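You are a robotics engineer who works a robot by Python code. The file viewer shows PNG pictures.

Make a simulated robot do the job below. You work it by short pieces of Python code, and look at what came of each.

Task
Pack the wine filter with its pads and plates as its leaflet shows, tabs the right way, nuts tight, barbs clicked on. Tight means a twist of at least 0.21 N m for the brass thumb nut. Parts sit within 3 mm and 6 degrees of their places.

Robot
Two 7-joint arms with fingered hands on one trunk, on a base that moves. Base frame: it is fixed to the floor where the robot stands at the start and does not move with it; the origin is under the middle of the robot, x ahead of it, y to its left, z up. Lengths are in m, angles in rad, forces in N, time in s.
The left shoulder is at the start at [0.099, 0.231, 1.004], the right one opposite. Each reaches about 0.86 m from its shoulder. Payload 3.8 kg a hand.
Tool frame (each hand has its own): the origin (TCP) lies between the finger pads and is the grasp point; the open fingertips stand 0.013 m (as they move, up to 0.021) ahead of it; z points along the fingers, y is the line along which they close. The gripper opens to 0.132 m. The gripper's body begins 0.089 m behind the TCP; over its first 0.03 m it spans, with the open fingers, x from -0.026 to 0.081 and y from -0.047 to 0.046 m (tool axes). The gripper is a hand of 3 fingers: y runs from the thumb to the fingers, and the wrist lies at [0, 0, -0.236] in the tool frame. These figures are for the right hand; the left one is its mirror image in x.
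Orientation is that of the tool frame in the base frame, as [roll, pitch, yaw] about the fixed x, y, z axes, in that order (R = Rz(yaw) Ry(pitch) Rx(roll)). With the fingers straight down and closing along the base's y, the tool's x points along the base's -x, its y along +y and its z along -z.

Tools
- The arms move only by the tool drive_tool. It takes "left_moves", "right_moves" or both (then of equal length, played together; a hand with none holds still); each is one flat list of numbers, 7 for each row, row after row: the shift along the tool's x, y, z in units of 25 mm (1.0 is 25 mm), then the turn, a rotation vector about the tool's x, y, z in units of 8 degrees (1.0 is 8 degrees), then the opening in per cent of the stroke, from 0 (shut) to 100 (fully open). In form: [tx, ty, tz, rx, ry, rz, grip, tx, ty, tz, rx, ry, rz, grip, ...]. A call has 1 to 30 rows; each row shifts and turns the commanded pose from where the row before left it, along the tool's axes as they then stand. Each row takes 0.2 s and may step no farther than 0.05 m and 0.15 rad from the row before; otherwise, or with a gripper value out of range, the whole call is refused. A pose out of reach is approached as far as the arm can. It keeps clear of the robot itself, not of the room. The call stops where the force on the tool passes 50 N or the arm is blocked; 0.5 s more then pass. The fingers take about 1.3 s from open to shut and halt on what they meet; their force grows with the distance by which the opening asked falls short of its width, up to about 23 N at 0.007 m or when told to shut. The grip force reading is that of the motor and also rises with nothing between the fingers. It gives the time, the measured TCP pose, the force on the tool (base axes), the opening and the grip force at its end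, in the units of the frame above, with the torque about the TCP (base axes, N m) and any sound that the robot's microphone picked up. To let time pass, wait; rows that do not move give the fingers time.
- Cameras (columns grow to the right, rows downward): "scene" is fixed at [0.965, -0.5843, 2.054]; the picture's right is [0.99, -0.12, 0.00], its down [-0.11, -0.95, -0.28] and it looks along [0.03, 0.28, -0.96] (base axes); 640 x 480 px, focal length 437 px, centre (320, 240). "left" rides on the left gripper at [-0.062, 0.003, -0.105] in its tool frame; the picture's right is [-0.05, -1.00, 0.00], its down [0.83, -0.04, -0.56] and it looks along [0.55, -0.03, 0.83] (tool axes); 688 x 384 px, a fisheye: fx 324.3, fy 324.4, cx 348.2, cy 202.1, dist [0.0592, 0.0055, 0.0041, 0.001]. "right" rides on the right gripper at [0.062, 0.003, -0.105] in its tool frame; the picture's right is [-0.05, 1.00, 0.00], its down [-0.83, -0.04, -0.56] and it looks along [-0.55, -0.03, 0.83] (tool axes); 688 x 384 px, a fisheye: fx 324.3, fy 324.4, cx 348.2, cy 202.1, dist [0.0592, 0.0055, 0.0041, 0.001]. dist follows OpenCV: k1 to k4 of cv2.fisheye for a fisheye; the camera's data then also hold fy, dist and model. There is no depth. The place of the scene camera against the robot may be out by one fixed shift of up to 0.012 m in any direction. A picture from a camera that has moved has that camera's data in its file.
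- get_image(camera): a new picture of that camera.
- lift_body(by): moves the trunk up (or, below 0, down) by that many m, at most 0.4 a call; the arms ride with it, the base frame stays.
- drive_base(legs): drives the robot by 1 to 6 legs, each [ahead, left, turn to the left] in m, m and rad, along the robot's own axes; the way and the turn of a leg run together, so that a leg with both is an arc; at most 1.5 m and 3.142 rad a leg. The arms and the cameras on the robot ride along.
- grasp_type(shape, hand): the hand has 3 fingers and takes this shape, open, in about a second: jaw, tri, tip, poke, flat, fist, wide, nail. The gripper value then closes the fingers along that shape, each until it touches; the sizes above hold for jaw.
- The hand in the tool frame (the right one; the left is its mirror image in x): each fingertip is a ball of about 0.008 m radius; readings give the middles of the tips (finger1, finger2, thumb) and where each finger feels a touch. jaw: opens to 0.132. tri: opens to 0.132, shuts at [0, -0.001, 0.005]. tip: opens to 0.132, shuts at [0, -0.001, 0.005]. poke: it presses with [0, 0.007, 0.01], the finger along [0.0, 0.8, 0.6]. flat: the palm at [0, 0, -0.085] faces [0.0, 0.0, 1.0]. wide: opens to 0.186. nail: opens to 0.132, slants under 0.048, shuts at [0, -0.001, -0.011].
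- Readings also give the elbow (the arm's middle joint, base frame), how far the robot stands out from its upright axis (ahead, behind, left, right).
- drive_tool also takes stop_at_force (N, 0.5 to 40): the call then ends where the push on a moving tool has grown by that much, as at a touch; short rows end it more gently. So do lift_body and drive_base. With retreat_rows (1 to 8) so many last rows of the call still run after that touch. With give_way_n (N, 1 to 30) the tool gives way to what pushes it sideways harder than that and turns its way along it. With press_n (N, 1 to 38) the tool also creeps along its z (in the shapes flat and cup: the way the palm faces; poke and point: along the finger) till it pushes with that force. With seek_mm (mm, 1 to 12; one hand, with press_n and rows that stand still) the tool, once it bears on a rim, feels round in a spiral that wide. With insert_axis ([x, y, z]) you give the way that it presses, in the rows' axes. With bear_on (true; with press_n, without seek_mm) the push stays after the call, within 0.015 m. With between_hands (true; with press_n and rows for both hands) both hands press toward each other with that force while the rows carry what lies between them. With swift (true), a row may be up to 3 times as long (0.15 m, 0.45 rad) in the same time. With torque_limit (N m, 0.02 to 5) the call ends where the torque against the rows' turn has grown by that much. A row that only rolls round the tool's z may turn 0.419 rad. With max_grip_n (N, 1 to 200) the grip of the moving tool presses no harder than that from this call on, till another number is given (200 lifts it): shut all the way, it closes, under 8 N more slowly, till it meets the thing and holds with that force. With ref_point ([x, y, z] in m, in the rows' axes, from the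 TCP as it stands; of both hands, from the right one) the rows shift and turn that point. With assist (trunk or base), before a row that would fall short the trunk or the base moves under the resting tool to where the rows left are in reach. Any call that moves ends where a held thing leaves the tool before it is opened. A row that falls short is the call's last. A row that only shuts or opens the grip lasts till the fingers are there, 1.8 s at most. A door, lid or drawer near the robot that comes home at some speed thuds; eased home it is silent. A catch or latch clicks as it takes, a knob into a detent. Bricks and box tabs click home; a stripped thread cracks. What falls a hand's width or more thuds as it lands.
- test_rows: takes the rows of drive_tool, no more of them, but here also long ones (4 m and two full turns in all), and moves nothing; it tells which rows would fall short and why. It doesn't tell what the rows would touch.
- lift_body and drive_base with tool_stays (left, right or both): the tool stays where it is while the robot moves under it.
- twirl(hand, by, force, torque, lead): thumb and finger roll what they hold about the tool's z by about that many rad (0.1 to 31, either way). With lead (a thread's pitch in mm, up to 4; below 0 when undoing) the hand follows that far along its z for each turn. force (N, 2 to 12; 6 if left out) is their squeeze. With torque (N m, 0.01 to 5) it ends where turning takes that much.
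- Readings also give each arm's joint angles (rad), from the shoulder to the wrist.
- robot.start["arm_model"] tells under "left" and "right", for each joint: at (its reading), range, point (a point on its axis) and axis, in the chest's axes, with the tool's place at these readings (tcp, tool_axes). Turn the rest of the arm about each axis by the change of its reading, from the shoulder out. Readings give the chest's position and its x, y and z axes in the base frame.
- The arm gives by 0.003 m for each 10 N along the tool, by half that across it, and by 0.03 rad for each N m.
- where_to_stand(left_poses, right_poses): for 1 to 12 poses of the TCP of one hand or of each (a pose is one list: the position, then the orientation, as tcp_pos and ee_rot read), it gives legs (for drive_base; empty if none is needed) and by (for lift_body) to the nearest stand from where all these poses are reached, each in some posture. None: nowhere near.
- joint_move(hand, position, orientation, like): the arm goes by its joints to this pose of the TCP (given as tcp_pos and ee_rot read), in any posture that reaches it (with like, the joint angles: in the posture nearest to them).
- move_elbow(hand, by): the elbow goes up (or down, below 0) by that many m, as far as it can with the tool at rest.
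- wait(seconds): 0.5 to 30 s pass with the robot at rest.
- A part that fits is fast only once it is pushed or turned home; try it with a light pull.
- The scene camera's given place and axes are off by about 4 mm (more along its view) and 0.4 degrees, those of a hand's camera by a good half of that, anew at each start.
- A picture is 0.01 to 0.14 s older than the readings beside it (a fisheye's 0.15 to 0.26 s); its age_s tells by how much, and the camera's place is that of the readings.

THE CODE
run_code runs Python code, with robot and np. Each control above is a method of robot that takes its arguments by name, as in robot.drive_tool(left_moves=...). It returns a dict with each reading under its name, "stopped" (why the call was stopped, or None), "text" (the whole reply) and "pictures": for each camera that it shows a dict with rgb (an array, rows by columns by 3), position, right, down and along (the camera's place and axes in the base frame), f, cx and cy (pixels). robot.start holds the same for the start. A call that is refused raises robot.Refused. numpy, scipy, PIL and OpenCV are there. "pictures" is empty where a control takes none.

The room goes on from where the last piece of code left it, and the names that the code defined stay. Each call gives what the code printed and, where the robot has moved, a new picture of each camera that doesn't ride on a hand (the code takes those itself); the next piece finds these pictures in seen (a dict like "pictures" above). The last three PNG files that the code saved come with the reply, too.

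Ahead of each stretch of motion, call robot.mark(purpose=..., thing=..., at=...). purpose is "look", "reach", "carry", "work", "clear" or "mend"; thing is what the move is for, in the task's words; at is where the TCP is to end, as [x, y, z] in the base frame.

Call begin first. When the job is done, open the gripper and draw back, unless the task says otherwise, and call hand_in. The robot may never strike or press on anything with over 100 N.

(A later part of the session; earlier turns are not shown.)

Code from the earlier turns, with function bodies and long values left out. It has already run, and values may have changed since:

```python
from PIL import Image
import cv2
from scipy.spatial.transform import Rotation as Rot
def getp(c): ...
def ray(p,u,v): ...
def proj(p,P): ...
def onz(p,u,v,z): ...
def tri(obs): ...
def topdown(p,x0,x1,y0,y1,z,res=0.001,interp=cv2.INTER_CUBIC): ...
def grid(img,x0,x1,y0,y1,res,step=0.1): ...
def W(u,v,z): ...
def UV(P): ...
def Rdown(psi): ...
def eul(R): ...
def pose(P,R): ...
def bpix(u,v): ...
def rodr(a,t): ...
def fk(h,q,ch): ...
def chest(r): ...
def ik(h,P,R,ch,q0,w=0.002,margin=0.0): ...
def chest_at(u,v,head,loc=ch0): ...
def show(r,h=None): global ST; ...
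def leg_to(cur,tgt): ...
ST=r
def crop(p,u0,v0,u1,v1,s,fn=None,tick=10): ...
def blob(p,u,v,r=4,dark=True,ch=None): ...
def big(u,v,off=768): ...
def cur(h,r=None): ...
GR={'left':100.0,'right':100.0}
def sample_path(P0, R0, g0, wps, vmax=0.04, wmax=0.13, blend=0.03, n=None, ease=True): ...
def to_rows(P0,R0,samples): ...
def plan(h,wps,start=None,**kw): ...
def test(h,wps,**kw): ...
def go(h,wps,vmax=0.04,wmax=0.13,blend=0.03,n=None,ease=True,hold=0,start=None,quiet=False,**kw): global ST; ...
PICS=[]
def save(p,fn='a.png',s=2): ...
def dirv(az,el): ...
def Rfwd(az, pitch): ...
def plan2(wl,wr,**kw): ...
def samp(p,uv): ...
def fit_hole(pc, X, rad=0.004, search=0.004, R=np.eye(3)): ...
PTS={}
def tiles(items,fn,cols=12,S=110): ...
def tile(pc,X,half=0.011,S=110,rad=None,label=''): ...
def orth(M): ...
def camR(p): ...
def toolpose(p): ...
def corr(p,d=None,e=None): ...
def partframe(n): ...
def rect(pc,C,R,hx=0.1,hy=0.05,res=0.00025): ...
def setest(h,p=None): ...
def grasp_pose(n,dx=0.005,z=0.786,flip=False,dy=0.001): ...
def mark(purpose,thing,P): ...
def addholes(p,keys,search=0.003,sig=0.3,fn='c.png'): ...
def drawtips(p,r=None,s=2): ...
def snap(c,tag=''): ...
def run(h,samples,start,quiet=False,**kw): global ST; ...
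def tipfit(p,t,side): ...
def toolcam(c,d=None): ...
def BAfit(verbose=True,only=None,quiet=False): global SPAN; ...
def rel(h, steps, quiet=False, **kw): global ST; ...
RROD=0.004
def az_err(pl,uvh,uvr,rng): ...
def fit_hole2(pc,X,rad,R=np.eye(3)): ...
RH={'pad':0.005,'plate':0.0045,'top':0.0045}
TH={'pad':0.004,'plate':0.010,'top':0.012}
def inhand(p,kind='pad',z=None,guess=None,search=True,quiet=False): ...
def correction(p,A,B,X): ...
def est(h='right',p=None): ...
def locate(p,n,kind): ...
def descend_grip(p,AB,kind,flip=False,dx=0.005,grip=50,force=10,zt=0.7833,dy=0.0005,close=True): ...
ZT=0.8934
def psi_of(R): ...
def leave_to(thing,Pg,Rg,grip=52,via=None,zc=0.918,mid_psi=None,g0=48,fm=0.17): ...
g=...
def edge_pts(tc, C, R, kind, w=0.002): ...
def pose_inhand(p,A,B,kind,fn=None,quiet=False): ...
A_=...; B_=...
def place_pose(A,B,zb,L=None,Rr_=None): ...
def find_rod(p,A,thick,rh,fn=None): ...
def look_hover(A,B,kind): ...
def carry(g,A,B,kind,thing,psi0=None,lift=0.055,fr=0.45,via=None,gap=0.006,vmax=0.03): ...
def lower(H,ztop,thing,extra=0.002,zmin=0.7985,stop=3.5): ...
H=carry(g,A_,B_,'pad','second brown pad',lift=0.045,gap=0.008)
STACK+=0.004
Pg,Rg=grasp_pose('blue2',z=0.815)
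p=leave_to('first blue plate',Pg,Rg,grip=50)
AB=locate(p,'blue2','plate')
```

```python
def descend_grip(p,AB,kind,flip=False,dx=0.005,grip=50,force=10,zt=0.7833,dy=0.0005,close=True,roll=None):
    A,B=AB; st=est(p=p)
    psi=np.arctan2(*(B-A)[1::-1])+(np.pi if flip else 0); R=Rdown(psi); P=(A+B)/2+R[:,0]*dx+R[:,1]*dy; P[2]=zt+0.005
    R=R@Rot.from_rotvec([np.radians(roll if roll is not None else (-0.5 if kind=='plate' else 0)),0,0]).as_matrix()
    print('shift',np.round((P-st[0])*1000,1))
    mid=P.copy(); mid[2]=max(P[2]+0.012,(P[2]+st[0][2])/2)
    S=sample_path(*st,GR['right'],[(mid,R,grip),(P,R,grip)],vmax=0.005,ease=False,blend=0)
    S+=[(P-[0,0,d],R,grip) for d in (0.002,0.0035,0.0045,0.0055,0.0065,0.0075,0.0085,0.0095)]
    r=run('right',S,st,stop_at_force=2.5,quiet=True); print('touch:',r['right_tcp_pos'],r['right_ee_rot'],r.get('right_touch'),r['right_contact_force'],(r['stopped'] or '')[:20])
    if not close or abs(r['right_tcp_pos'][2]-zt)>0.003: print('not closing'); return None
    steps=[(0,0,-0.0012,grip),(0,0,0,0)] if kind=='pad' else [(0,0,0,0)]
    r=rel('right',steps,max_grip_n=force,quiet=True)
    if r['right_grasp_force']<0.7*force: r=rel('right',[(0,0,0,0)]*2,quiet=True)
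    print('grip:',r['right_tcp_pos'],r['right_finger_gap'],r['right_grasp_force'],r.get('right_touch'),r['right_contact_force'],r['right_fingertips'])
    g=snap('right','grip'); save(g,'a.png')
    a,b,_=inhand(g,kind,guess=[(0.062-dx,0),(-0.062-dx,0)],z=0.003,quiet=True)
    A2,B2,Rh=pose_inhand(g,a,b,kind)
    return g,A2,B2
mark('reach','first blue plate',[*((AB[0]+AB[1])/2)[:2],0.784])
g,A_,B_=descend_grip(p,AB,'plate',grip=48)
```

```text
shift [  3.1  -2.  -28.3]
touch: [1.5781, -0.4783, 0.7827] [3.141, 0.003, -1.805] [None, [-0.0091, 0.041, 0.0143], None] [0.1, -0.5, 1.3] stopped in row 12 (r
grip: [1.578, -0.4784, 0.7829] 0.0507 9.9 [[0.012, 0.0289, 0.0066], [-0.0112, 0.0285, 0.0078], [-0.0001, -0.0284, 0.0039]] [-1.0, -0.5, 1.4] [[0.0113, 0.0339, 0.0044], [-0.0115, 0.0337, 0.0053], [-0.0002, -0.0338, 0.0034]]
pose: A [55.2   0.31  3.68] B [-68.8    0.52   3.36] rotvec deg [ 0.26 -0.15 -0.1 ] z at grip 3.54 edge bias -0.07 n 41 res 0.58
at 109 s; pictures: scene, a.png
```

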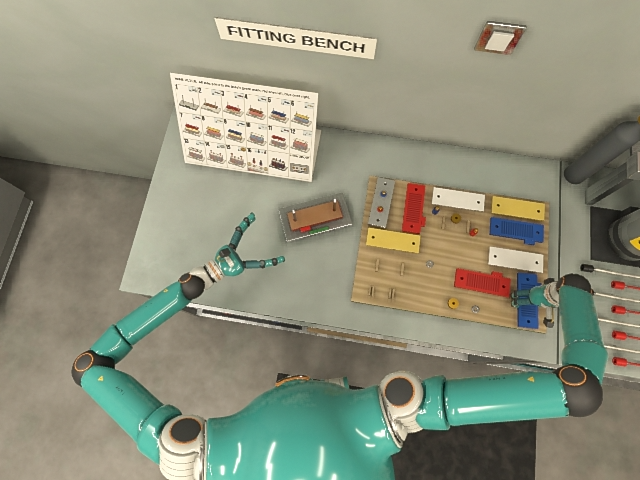

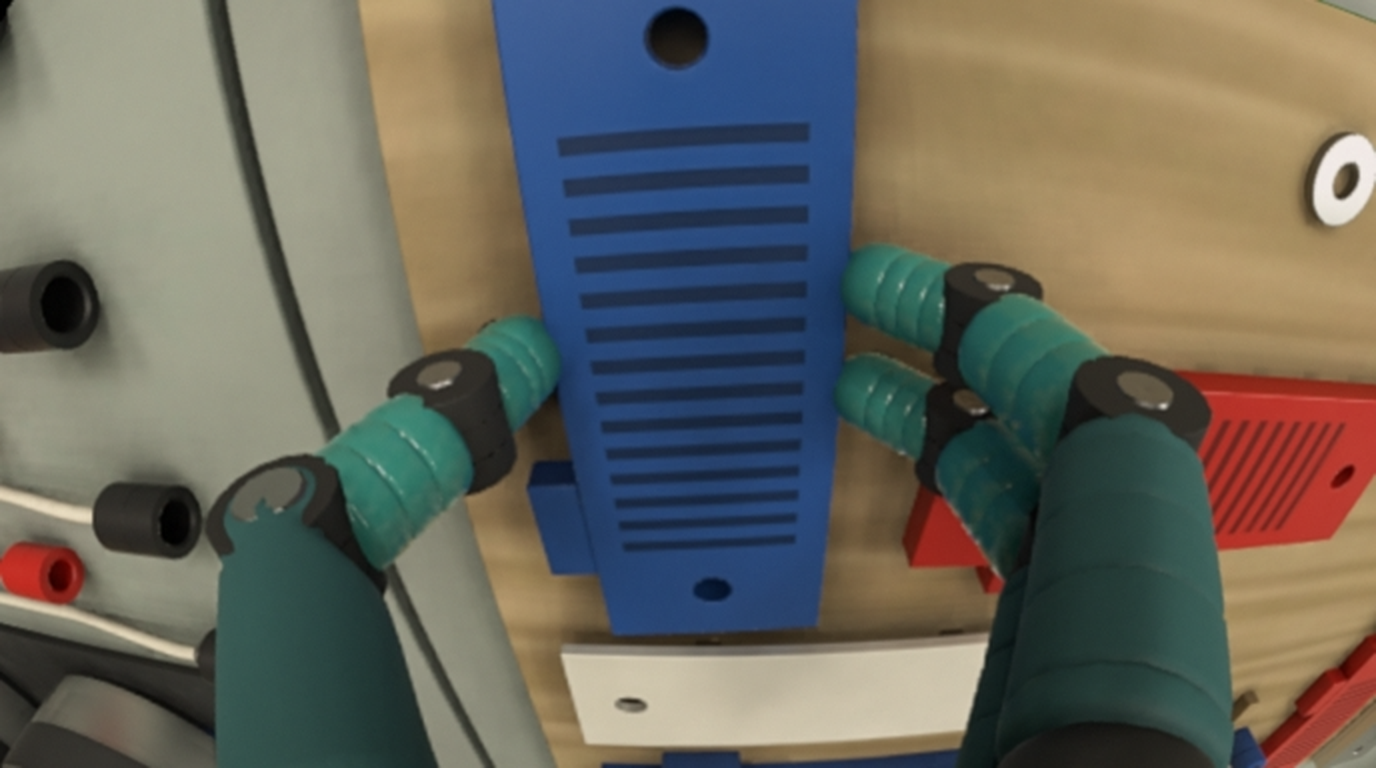

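```python
def carry(g,A,B,kind,thing,psi0=None,lift=0.055,fr=0.45,via=None,gap=0.006,vmax=0.033,test_only=False):
    global ST
    P0,R0=est(p=g)
    Pp,Rp=place_pose(A,B,ZT+gap+TH[kind])
    psi0=psi_of(R0) if psi0 is None else psi0; psi1=psi_of(Rp)
    d=Pp-P0; d[2]=0; L=np.linalg.norm(d); f=min(fr,max((L-0.22)/L,0.1))
    M=P0+d*f; M[2]=Pp[2]+0.015
    N=P0+d*(1-0.03/L); N[2]=Pp[2]+0.012
    wps=[(P0+[0,0,lift],R0,0)]+(via or [(M,Rdown(psi0+(psi1-psi0)*max(f,0.3)),0)])+[(N,Rp,0),(Pp,Rp,0)]
    S=[(P0+[0,0,0.002],R0,0),(P0+[0,0,0.008],R0,0)]
    S+=sample_path(S[-1][0],R0,0,wps,vmax=vmax,blend=0.025); S+=[S[-1]]*2
    rows=to_rows(P0,R0,S)
    t=robot.test_rows(right_moves=rows[:210])['text']
    if not t.startswith('every row') or test_only: print(len(S),t); return None
    mark('carry',thing,Pp)
    for i in range(0,len(rows),210):
        r=robot.drive_tool(right_moves=rows[i:i+210]); ST=r
        if r['stopped']: break
    print(len(S),r['stopped'],r['right_tcp_pos'],r['right_finger_gap'],r['right_grasp_force'],r.get('right_mean force'),r['right_joint angles'])
    if r['stopped']: return None
    return look_hover(A,B,kind)
H=carry(g,A_,B_,'plate','first blue plate')
```

```text
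28 None [0.9842, -0.1365, 0.9153] 0.0502 10.0 [-0.18, 0.72, -0.74] [1.986, 0.763, -1.093, 1.087, 1.52, -1.773, 0.677]
pose: A [55.05  0.08  2.97] B [-68.93   0.3    5.23] rotvec deg [ 0.27  1.04 -0.11] z at grip 3.97 edge bias -0.08 n 41 res 0.59
rod seen minus expected [0.  0.2 0. ] score 100.2 gap under part 8.4
correction mm [-1.37  0.07 -0.16] mrad [  6.1 -22.   -4.3]
at 115 s; pictures: scene, a.png
```

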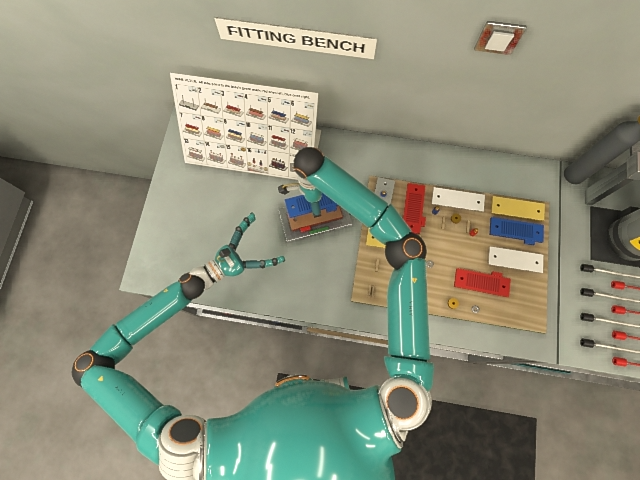

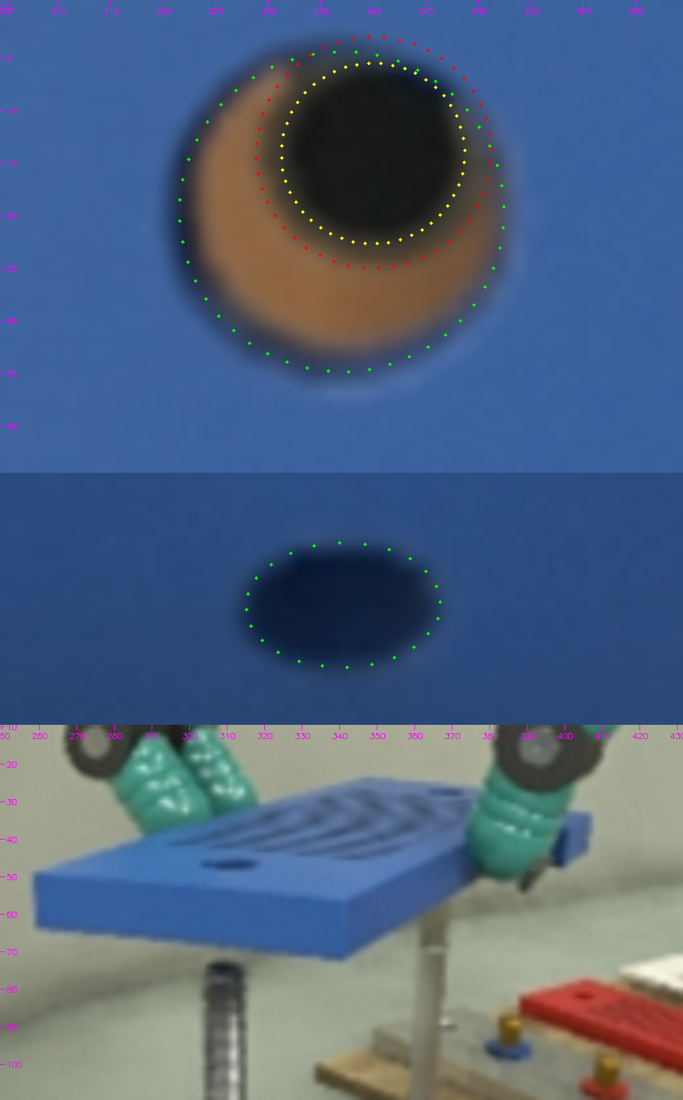

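```python
r,h=lower(H,STACK,'first blue plate',extra=0.002)
```

```text
rows 28 stopped in row 12 (rig [0.9814, -0.1358, 0.8826] expected z 0.814 [0.2, -0.6, 1.1] [-0.02, 0.03, -0.03] 0.0502 {}
at 118 s; pictures: scene, a.png
```

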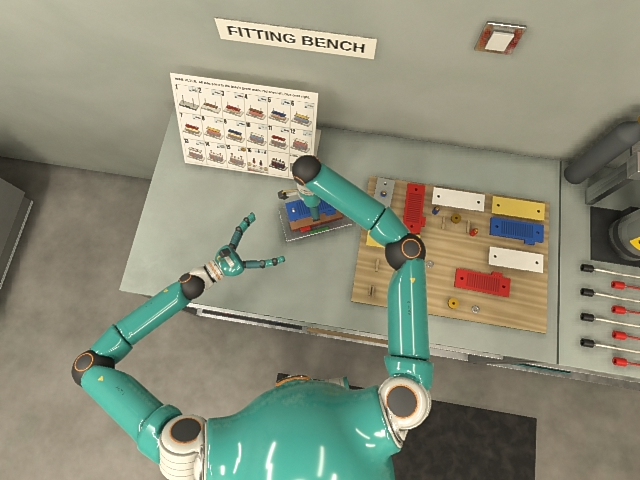

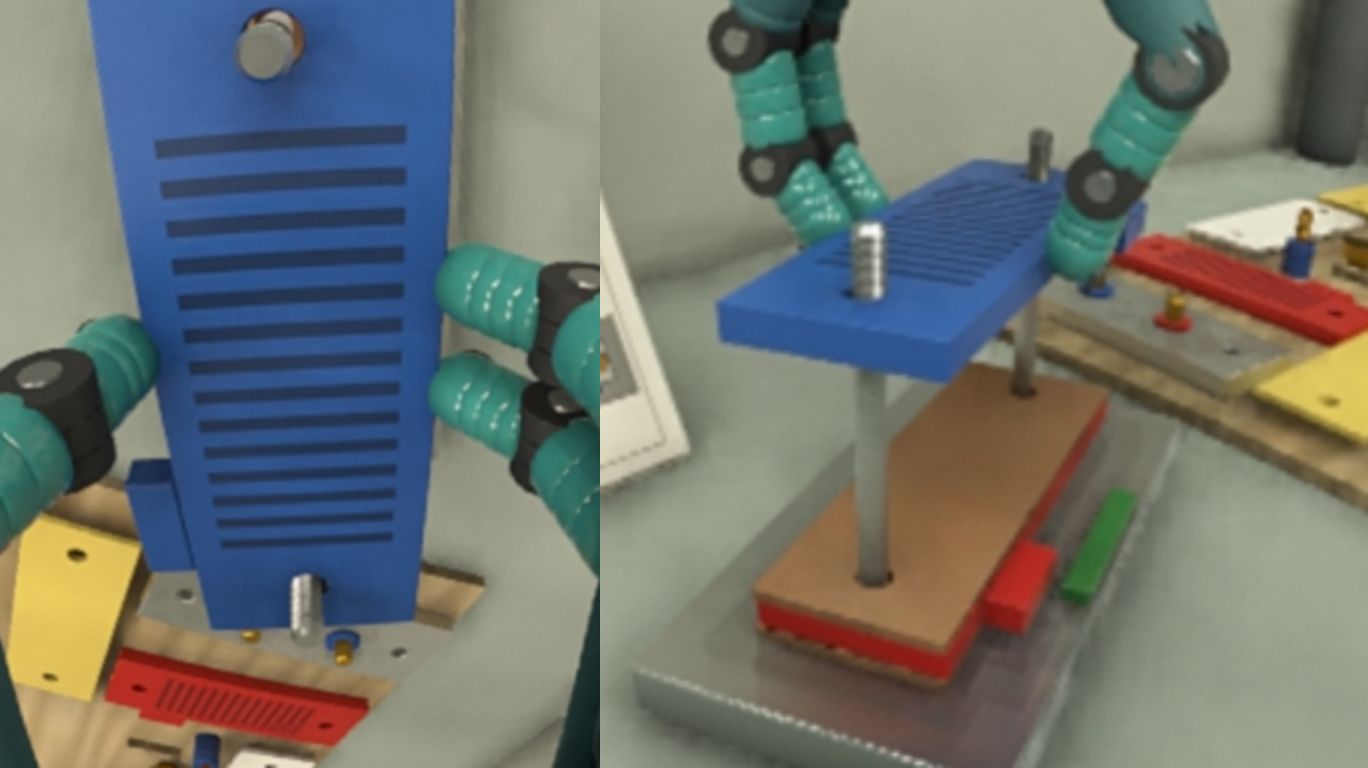

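```python
A2,B2,Rh=pose_inhand(h,H['A'],H['B'],'plate')
pc=corr(h); Lw=onz(pc,*big(267+400,51,0),ZT); Rw=onz(pc,*big(306+400,638,0),ZT)
print(Lw,Rw,np.linalg.norm(Lw-Rw),pc['TP']+pc['TR']@A2,pc['TP']+pc['TR']@B2)
zc=(pc['TP']+pc['TR']@((A2+B2)/2))[2]
P1,R1=place_pose(A2,B2,zc,Lw,Lw+PTS['tipR']-PTS['tipL']); st=(pc['TP'],pc['TR'])
print(np.round((P1-st[0])*1000,2),np.round(Rot.from_matrix(R1@st[1].T).as_rotvec()*1000,1))
H2=dict(H); H2.update(st=st,tg=(P1,R1),zc=zc)
r,h=lower(H2,STACK,'first blue plate',extra=0.002,stop=5)
```

```text
pose: A [54.44 -0.29  3.46] B [-69.54  -0.1    5.53] rotvec deg [ 0.24  0.95 -0.09] z at grip 4.37 edge bias 0.04 n 40 res 0.56
[ 0.9279 -0.1454  0.8934] [ 1.0511 -0.1282  0.8934] 0.12437073790594111 [ 0.928  -0.1451  0.8773] [ 1.0507 -0.127   0.8774]
[-0.13 -0.22  0.01] [-6.6 -0.   1.2]
rows 19 stopped in row 3 (righ [0.9825, -0.137, 0.8811] expected z 0.8144 [-0.1, -0.5, -0.5] [0.02, 0.0, 0.0] 0.0502 {}
at 119 s; pictures: scene, a.png
```

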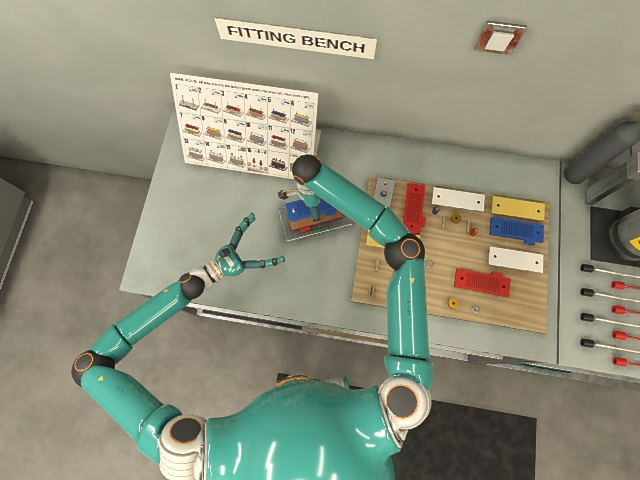

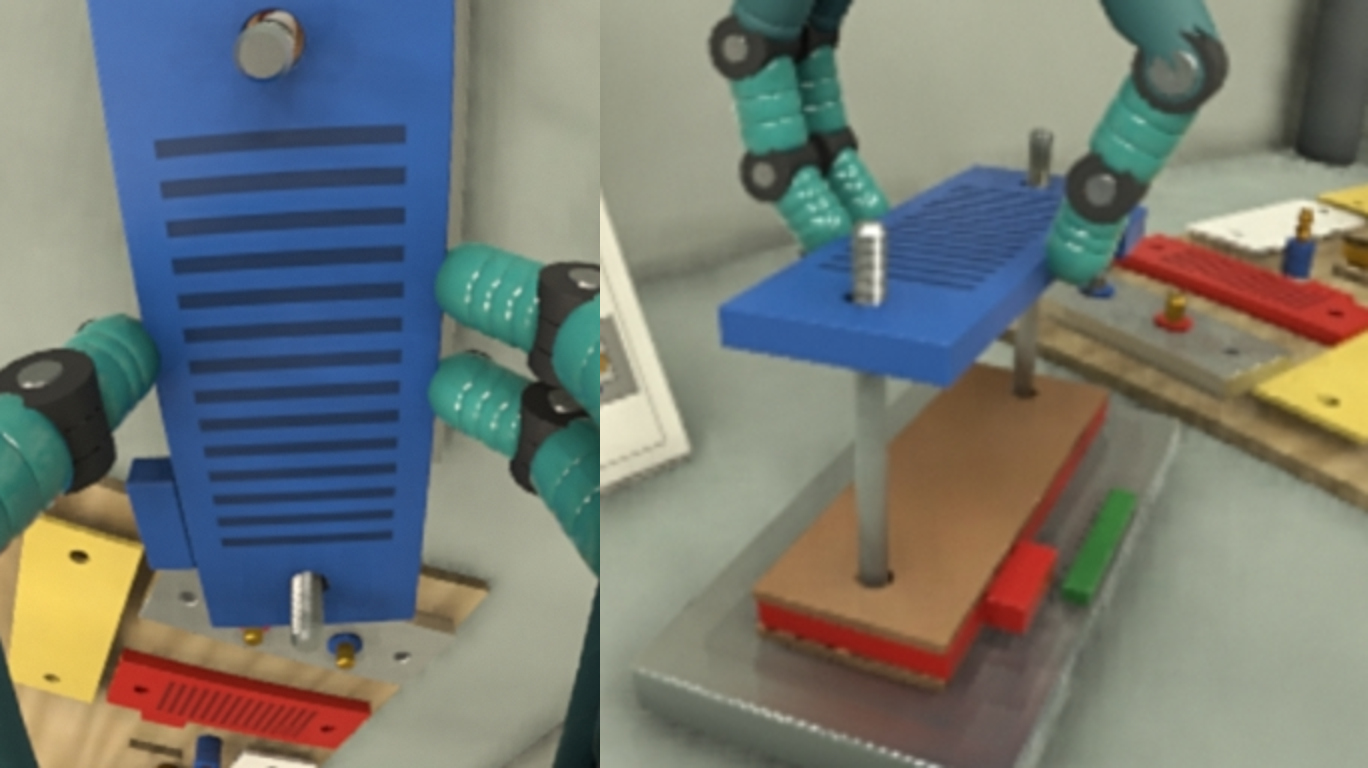

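```python
l=PICS[-1]; print(l['cam'],l['tag'])
a=crop(h,315,0,365,45,14,tick=5); b=crop(h,330,280,380,325,14,tick=5)
c=crop(l,295,70,325,130,10); d=crop(l,350,40,380,100,10)
Image.fromarray(np.hstack([a,b])).save('a.png'); Image.fromarray(np.hstack([c,d])).save('b.png')
A2,B2,Rh=pose_inhand(h,A2,B2,'plate'); print(r['text'][:900])
pc=corr(h); print(onz(pc,333.5,25,ZT),pc['TP']+pc['TR']@A2,pc['TP']+pc['TR']@B2)
```

```text
left down
pose: A [54.52 -0.33  3.18] B [-69.44  -0.07   6.01] rotvec deg [ 0.2   1.31 -0.12] z at grip 4.43 edge bias -0.01 n 39 res 0.47
clock: 118.7
left_tcp_pos: [0.843, -0.2222, 0.888]
left_ee_rot: [3.109, 1.485, -2.671]
left_contact_force: [0.5, -0.1, 0.7]
left_moment: [-0.03, 0.03, 0.01]
left_finger_gap: 0.1319
left_grasp_force: 0.1
left_shape: jaw
left_fingertips: [[-0.012, 0.074, 0.0046], [0.0121, 0.0732, 0.005], [-0.0006, -0.0751, 0.0037]]
left_joint angles: [1.262, 1.15, -1.026, 1.92, 0.25, 0.112, 2.531]
left_elbow: [0.4103, -0.5213, 0.9669]
right_tcp_pos: [0.9825, -0.137, 0.8811]
right_ee_rot: [-3.139, 0.015, -2.997]
right_contact_force: [-0.1, -0.5, -0.5]
right_moment: [0.02, 0.0, 0.0]
right_finger_gap: 0.0502
right_grasp_force: 9.9
right_shape: jaw
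right_fingertips: [[0.0119, 0.034, 0.0061], [-0.0115, 0.0338, 0.0062], [-0.0008, -0.0356, 0.0041]]
right_touch: [[0.0122, 0.028, 0.006], [-0.0115, 0.0277, 0.0069], [0.0005, -0.028, 0.0053]]
right_joint angles: [1.962, 0.757, -1.141, 1.105, 1.511, -1.717, 0.698]
righ
[ 0.928  -0.1457  0.8934] [ 0.9282 -0.1457  0.8767] [ 1.0508 -0.1276  0.8756]
at 119 s; pictures: a.png, b.png
```

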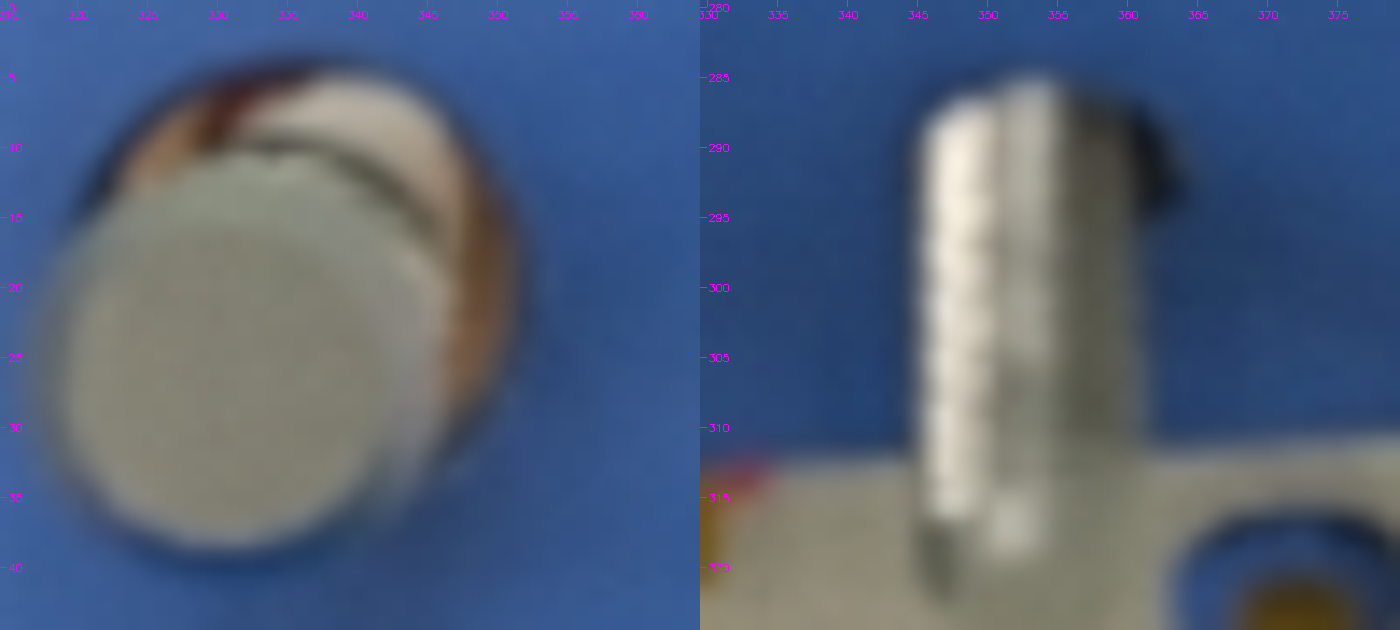

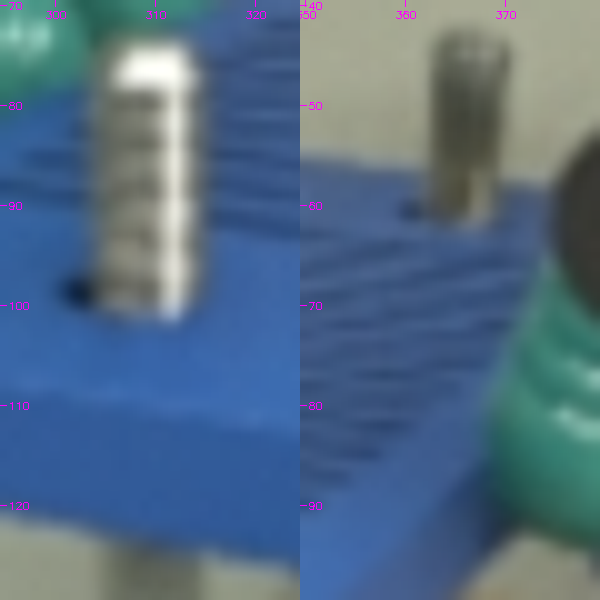

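```python
pc=corr(h); Lw=onz(pc,330.5,27.3,ZT); Rw=onz(pc,353.3,320,ZT); print(Lw,Rw)
zc=(pc['TP']+pc['TR']@((A2+B2)/2))[2]
P1,R1=place_pose(A2,B2,zc,Lw,Lw+PTS['tipR']-PTS['tipL']); st=(pc['TP'],pc['TR'])
print(np.round((P1-st[0])*1000,2),np.round(Rot.from_matrix(R1@st[1].T).as_rotvec()*1000,1))
def lower2(st,P1,R1,zend,thing,pre=(),extra=0.002,stop=4,**kw):
    zs=[P1[2]+d for d in pre]; a=zs[-1] if zs else P1[2]
    n=max(int(np.ceil((a-(zend+0.003))/0.0049)),1); zs+=list(np.linspace(a,zend+0.003,n+1)[1:])
    zs+=[zend+0.001,zend-0.0005]+([zend-0.0005-d for d in np.arange(0.001,extra+1e-6,0.001)])
    mark('carry',thing,[P1[0],P1[1],zend])
    S=[(np.r_[P1[:2],zz],R1,0) for zz in zs]
    r=run('right',S,st,stop_at_force=stop,quiet=True,**kw)
    print('rows',len(S),(r['stopped'] or '')[:22],r['right_tcp_pos'],'expected z',round(zend,4),r['right_contact_force'],r['right_moment'],r['right_finger_gap'],{k:v for k,v in r.items() if k not in robot.start and not any(s in k for s in ('joints allow','touch','stopped'))})
    h=snap('right','down'); l=snap('left','down')
    Image.fromarray(np.hstack([crop(h,200,0,500,384,2,tick=0),crop(l,220,0,476,256,3,tick=0)])).save('a.png')
    return r,h
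zend=STACK+0.010+P1[2]-zc
r,h=lower2(st,P1,R1,zend,'first blue plate',pre=(0.0012,0.0012,-0.001,-0.003,-0.005))
```

```text
[ 0.9287 -0.1464  0.8934] [ 1.0504 -0.1284  0.8934]
[ 0.48 -0.69 -0.06] [ 4.5 -8.1  1.1]
rows 21  [0.9831, -0.1364, 0.814] expected z 0.8144 [-1.5, 0.4, -0.9] [0.05, 0.03, 0.0] 0.0502 {}
at 123 s; pictures: scene, a.png
```

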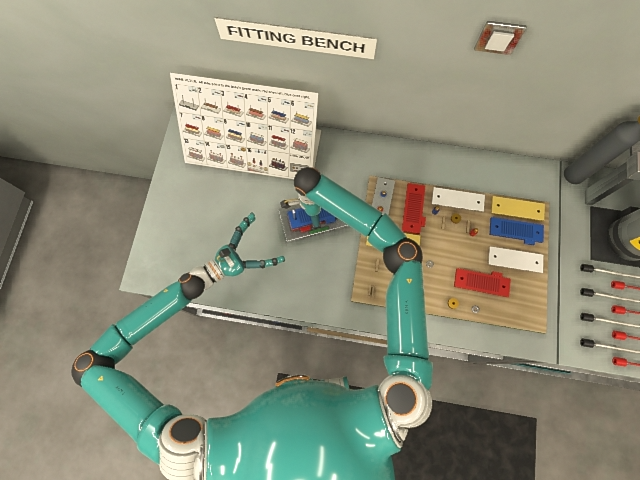

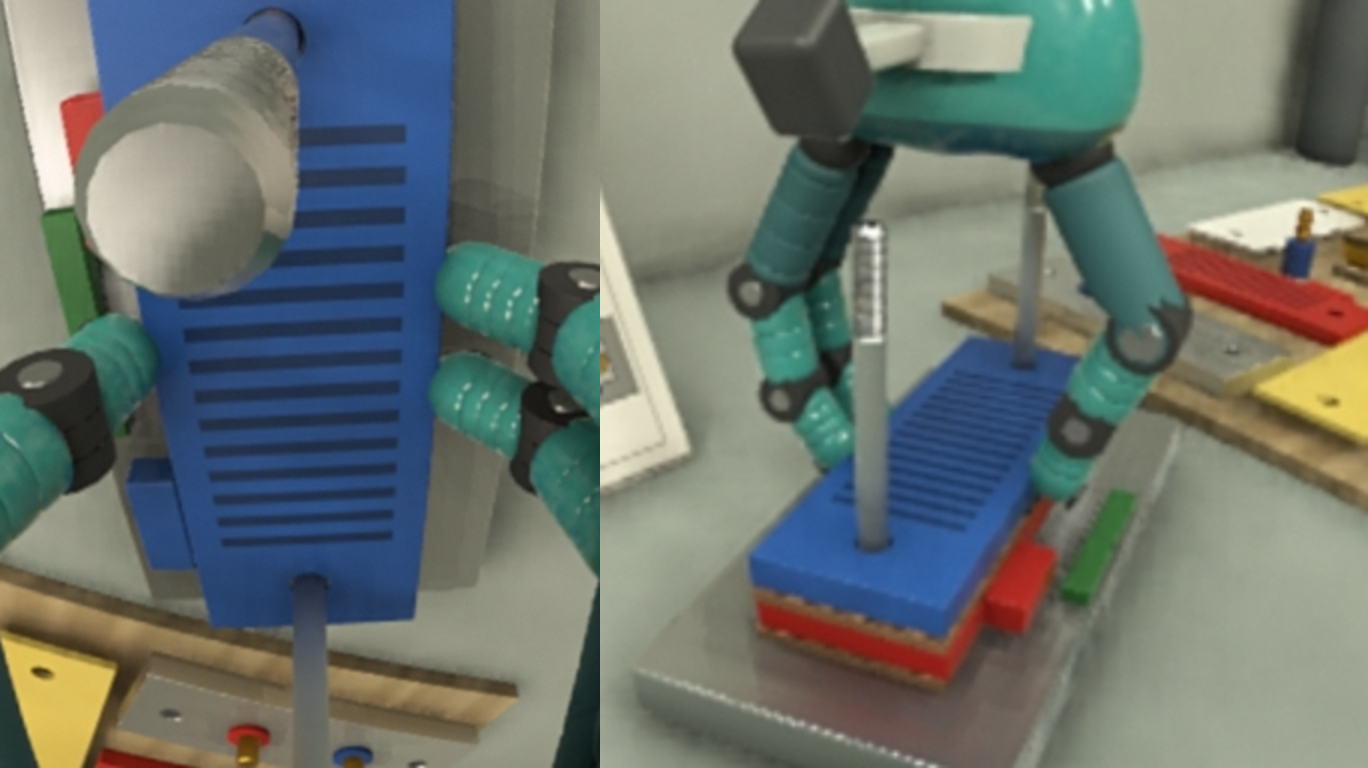

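```python
STACK+=0.010
Pg,Rg=grasp_pose('yel2',z=0.815)
p=leave_to('first yellow pad',Pg,Rg,grip=52,fm=0.12)
AB=locate(p,'yel2','pad')
```

```text
None [1.2127, -0.2402, 0.8149] 0.0681 [0.33, 0.13, 0.3] [1.52, 1.47, -1.042, 1.749, 1.595, -1.485, 1.011]
yel2 0 (array([0.5, 0.4, 0. ]), np.float64(4.91), np.float64(0.04), 40)
yel2 1 (array([0.3, 0.1, 0. ]), np.float64(4.85), np.float64(0.09), 48)
span 0.1238631467095436
at 127 s; pictures: scene, a.png, b.png
```

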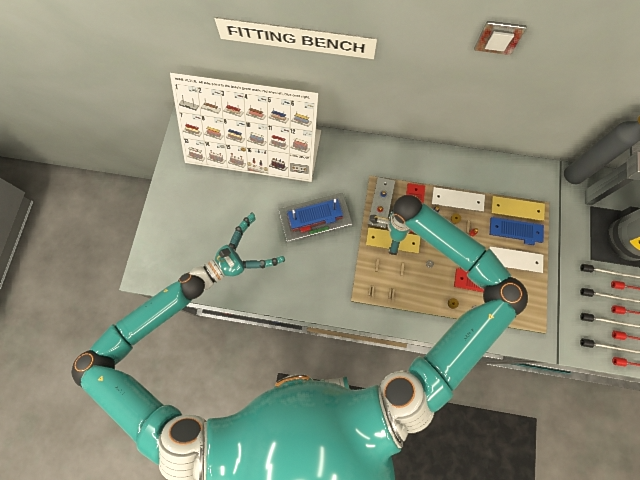

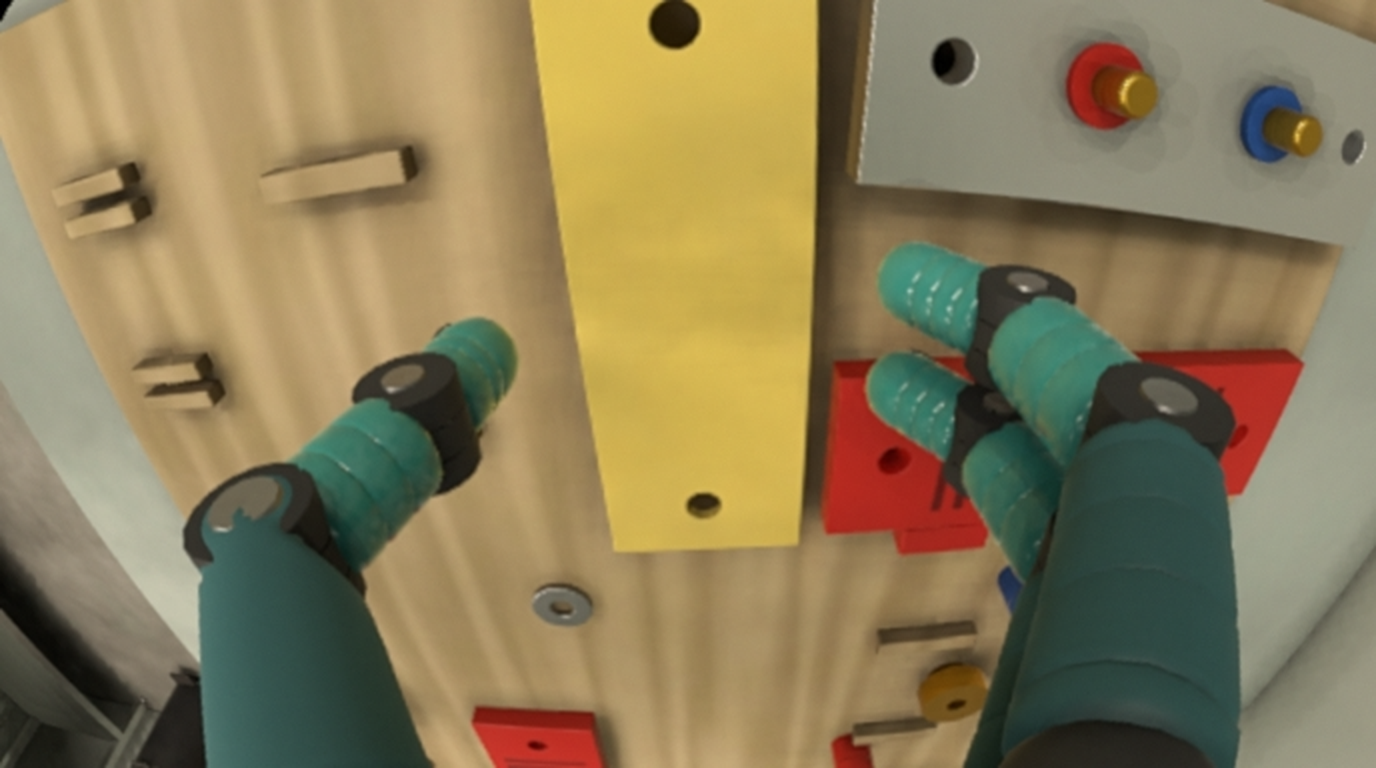

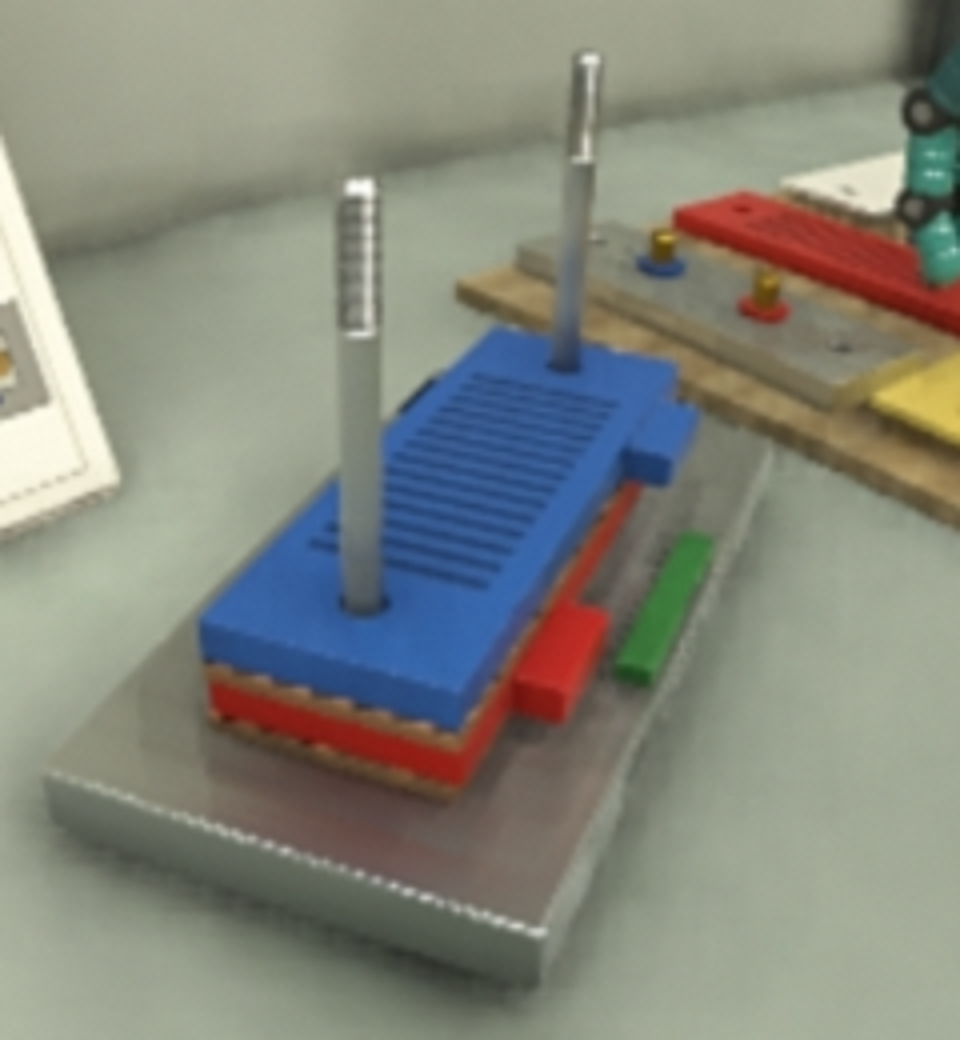

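```python
pc=corr(p); A,B=AB; C=(A+B)/2; ex=(B-A)/np.linalg.norm(B-A); ey=np.cross([0,0,1],ex)
for nm,uv,z in (('top corner',big(858,183,0),0.782),('top far',big(1340,245,0),0.782),('red corner',big(833,376,0),0.780),('red far',big(1302,364,0),0.780)):
    X=onz(pc,*uv,z)-C; print(nm,round(X@ex*1000,1),round(X@ey*1000,1))
```

```text
top corner -27.9 37.2
top far -18.0 188.9
red corner 22.0 34.6
red far 23.9 195.8
at 127 s; pictures: none, as the robot has not moved
```

```python
mark('reach','first yellow pad',[*((AB[0]+AB[1])/2)[:2],0.784])
g,A_,B_=descend_grip(p,AB,'pad',grip=50,dx=0.0045)
if (A_[2]+B_[2])/2<0.0033: H=carry(g,A_,B_,'pad','first yellow pad',lift=0.07)
```

```text
shift [  0.3  -0.4 -26.7]
touch: [1.2123, -0.2391, 0.7839] [-3.141, 0.002, 2.858] [[0.0132, 0.0418, 0.0153], [-0.0106, 0.0415, 0.0148], None] [-0.8, -0.1, 1.0] stopped in row 12 (r
grip: [1.2127, -0.2387, 0.7841] 0.0518 9.8 [[0.0121, 0.0284, 0.0044], [-0.0113, 0.0275, 0.0042], [0.0, -0.0279, 0.0041]] [-0.2, 0.6, 0.2] [[0.0116, 0.0344, 0.0052], [-0.0127, 0.0341, 0.0055], [0.0003, -0.0337, 0.0048]]
pose: A [55.99 -0.33  2.68] B [-68.01  -1.04   2.74] rotvec deg [-0.15  0.03  0.33] z at grip 2.71 edge bias -0.03 n 56 res 0.37
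17 None [0.9846, -0.1355, 0.9069] 0.0508 9.5 [0.05, 0.5, 0.23] [1.967, 0.756, -1.072, 1.093, 1.489, -1.775, 0.679]
pose: A [55.97  0.27  3.06] B [-68.03   0.05   1.93] rotvec deg [ 0.32 -0.52  0.11] z at grip 2.55 edge bias -0.08 n 54 res 0.39
rod seen minus expected [1.4 0.5 0. ] score 71.9 gap under part 6.1
correction mm [ 0.5  -0.54  0.07] mrad [-2.  12.3 -2.5]
at 135 s; pictures: scene, a.png
```

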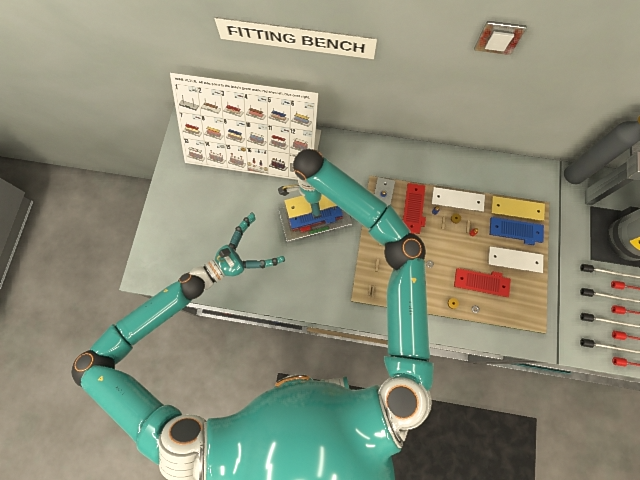

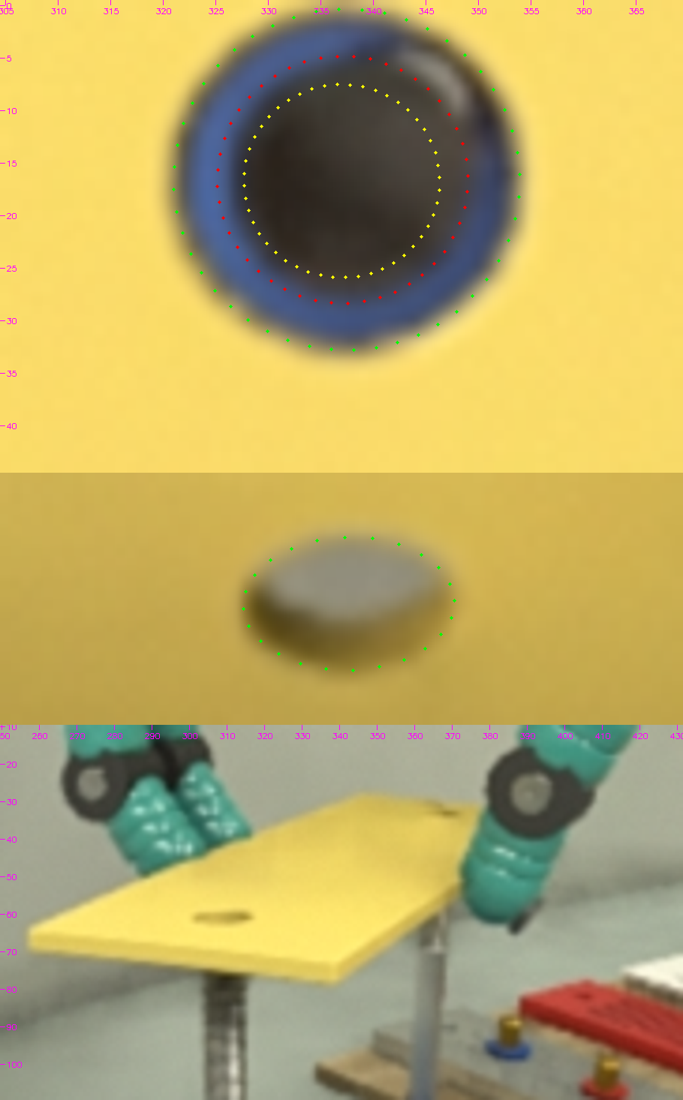

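```python
def find_rod(p,A,thick,rh,fn=None):
    pc=corr(p); TP,TR=pc['TP'],pc['TR']
    ang=np.linspace(0,2*np.pi,48,endpoint=False); D=np.stack([np.cos(ang),np.sin(ang),0*ang],1)
    c=pc['position']; Aw=TP+TR@A
    def vis(X,m):
        ok=np.ones(X.shape[:-1],bool)
        for z in (Aw[2],Aw[2]-thick):
            Y=c+(X-c)*((z-c[2])/(X[...,2:3]-c[2])); ok&=np.linalg.norm(Y[...,:2]-Aw[:2],axis=-1)<rh-m
        uv=proj(pc,X); return ok&(uv[...,1]>0.5)
    g0=PTS['tipL']; aw=(g0-c)[:2]; aw/=np.linalg.norm(aw); away=(D[:,:2]@aw)>-0.15
    g=np.arange(-0.003,0.003,0.0001); GX,GY=np.meshgrid(g,g); C=np.stack([g0[0]+GX,g0[1]+GY,np.full_like(GX,ZT)],-1).reshape(-1,3)
    tot=0
    for rad,w,dz,m in ((RROD,0.00025,-0.0011,away),(0.003,0.00025,0,away|True)):
        Xi=C[:,None]+D*(rad-w)+[0,0,dz]; Xo=C[:,None]+D*(rad+w)+[0,0,dz]
        v=vis(Xo,0.0001)&vis(Xi,0.0001)&m; si=samp(pc,proj(pc,Xi)); so=samp(pc,proj(pc,Xo))
        d=np.clip((so-si).sum(-1),-30,150 if rad==RROD else 50)
        tot=tot+(d*v).sum(1)/(v.sum(1)+8)
    k=tot.argmax(); X=C[k]
    u,v_=proj(pc,Aw); u0=int(u)-32; v0=max(int(v_)-24,0)
    im=crop(p,u0,v0,u0+65,v0+45,14,tick=5)
    def dots(Q,col):
        for q in proj(pc,Q): cv2.circle(im,(int((q[0]-u0+.5)*14),int((q[1]-v0+.5)*14)),2,col,-1)
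    dots(X+D*RROD+[0,0,-0.0011],(255,0,0)); dots(X+D*0.003,(255,255,0)); dots(Aw+D*rh,(0,255,0))
    print('rod seen minus expected',np.round((X-g0)*1000,2),'score',round(tot[k],1),'gap under part',round((Aw[2]-thick-ZT)*1000,1))
    return X,im
hv=[x for x in PICS if x['tag']=='hover' and x['cam']=='right']
ims=[]
for q,kind,a in ((hv[0],'plate',np.array([57.02,0.6,2.97])/1000),(hv[-2],'plate',np.array([55.05,0.08,2.97])/1000),(hv[-1],'pad',H['A'])):
    X,im=find_rod(q,a,TH[kind],RH[kind]); ims.append(im[:,100:800])
Image.fromarray(np.hstack(ims)).resize((1500,450)).save('b.png')
H=look_hover(H['A'],H['B'],'pad')
r,h=lower(H,STACK,'first yellow pad',extra=0.001)
```

```text
rod seen minus expected [-0.6  0.6  0. ] score 90.6 gap under part 4.9
rod seen minus expected [-0.1  0.4  0. ] score 93.4 gap under part 8.4
rod seen minus expected [1.4 0.8 0. ] score 73.1 gap under part 6.1
pose: A [55.96  0.27  3.13] B [-68.03   0.07   1.99] rotvec deg [ 0.42 -0.53  0.09] z at grip 2.62 edge bias -0.07 n 54 res 0.4
rod seen minus expected [1.3 0.8 0. ] score 71.2 gap under part 6.0
correction mm [ 0.4  -0.25  0.08] mrad [-2.1 12.4 -2.7]
rows 25 stopped in row 13 (rig [0.9842, -0.1366, 0.8725] expected z 0.8166 [-0.4, 0.8, -0.4] [-0.03, 0.02, 0.04] 0.0507 {}
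at 138 s; pictures: scene, b.png, a.png
```

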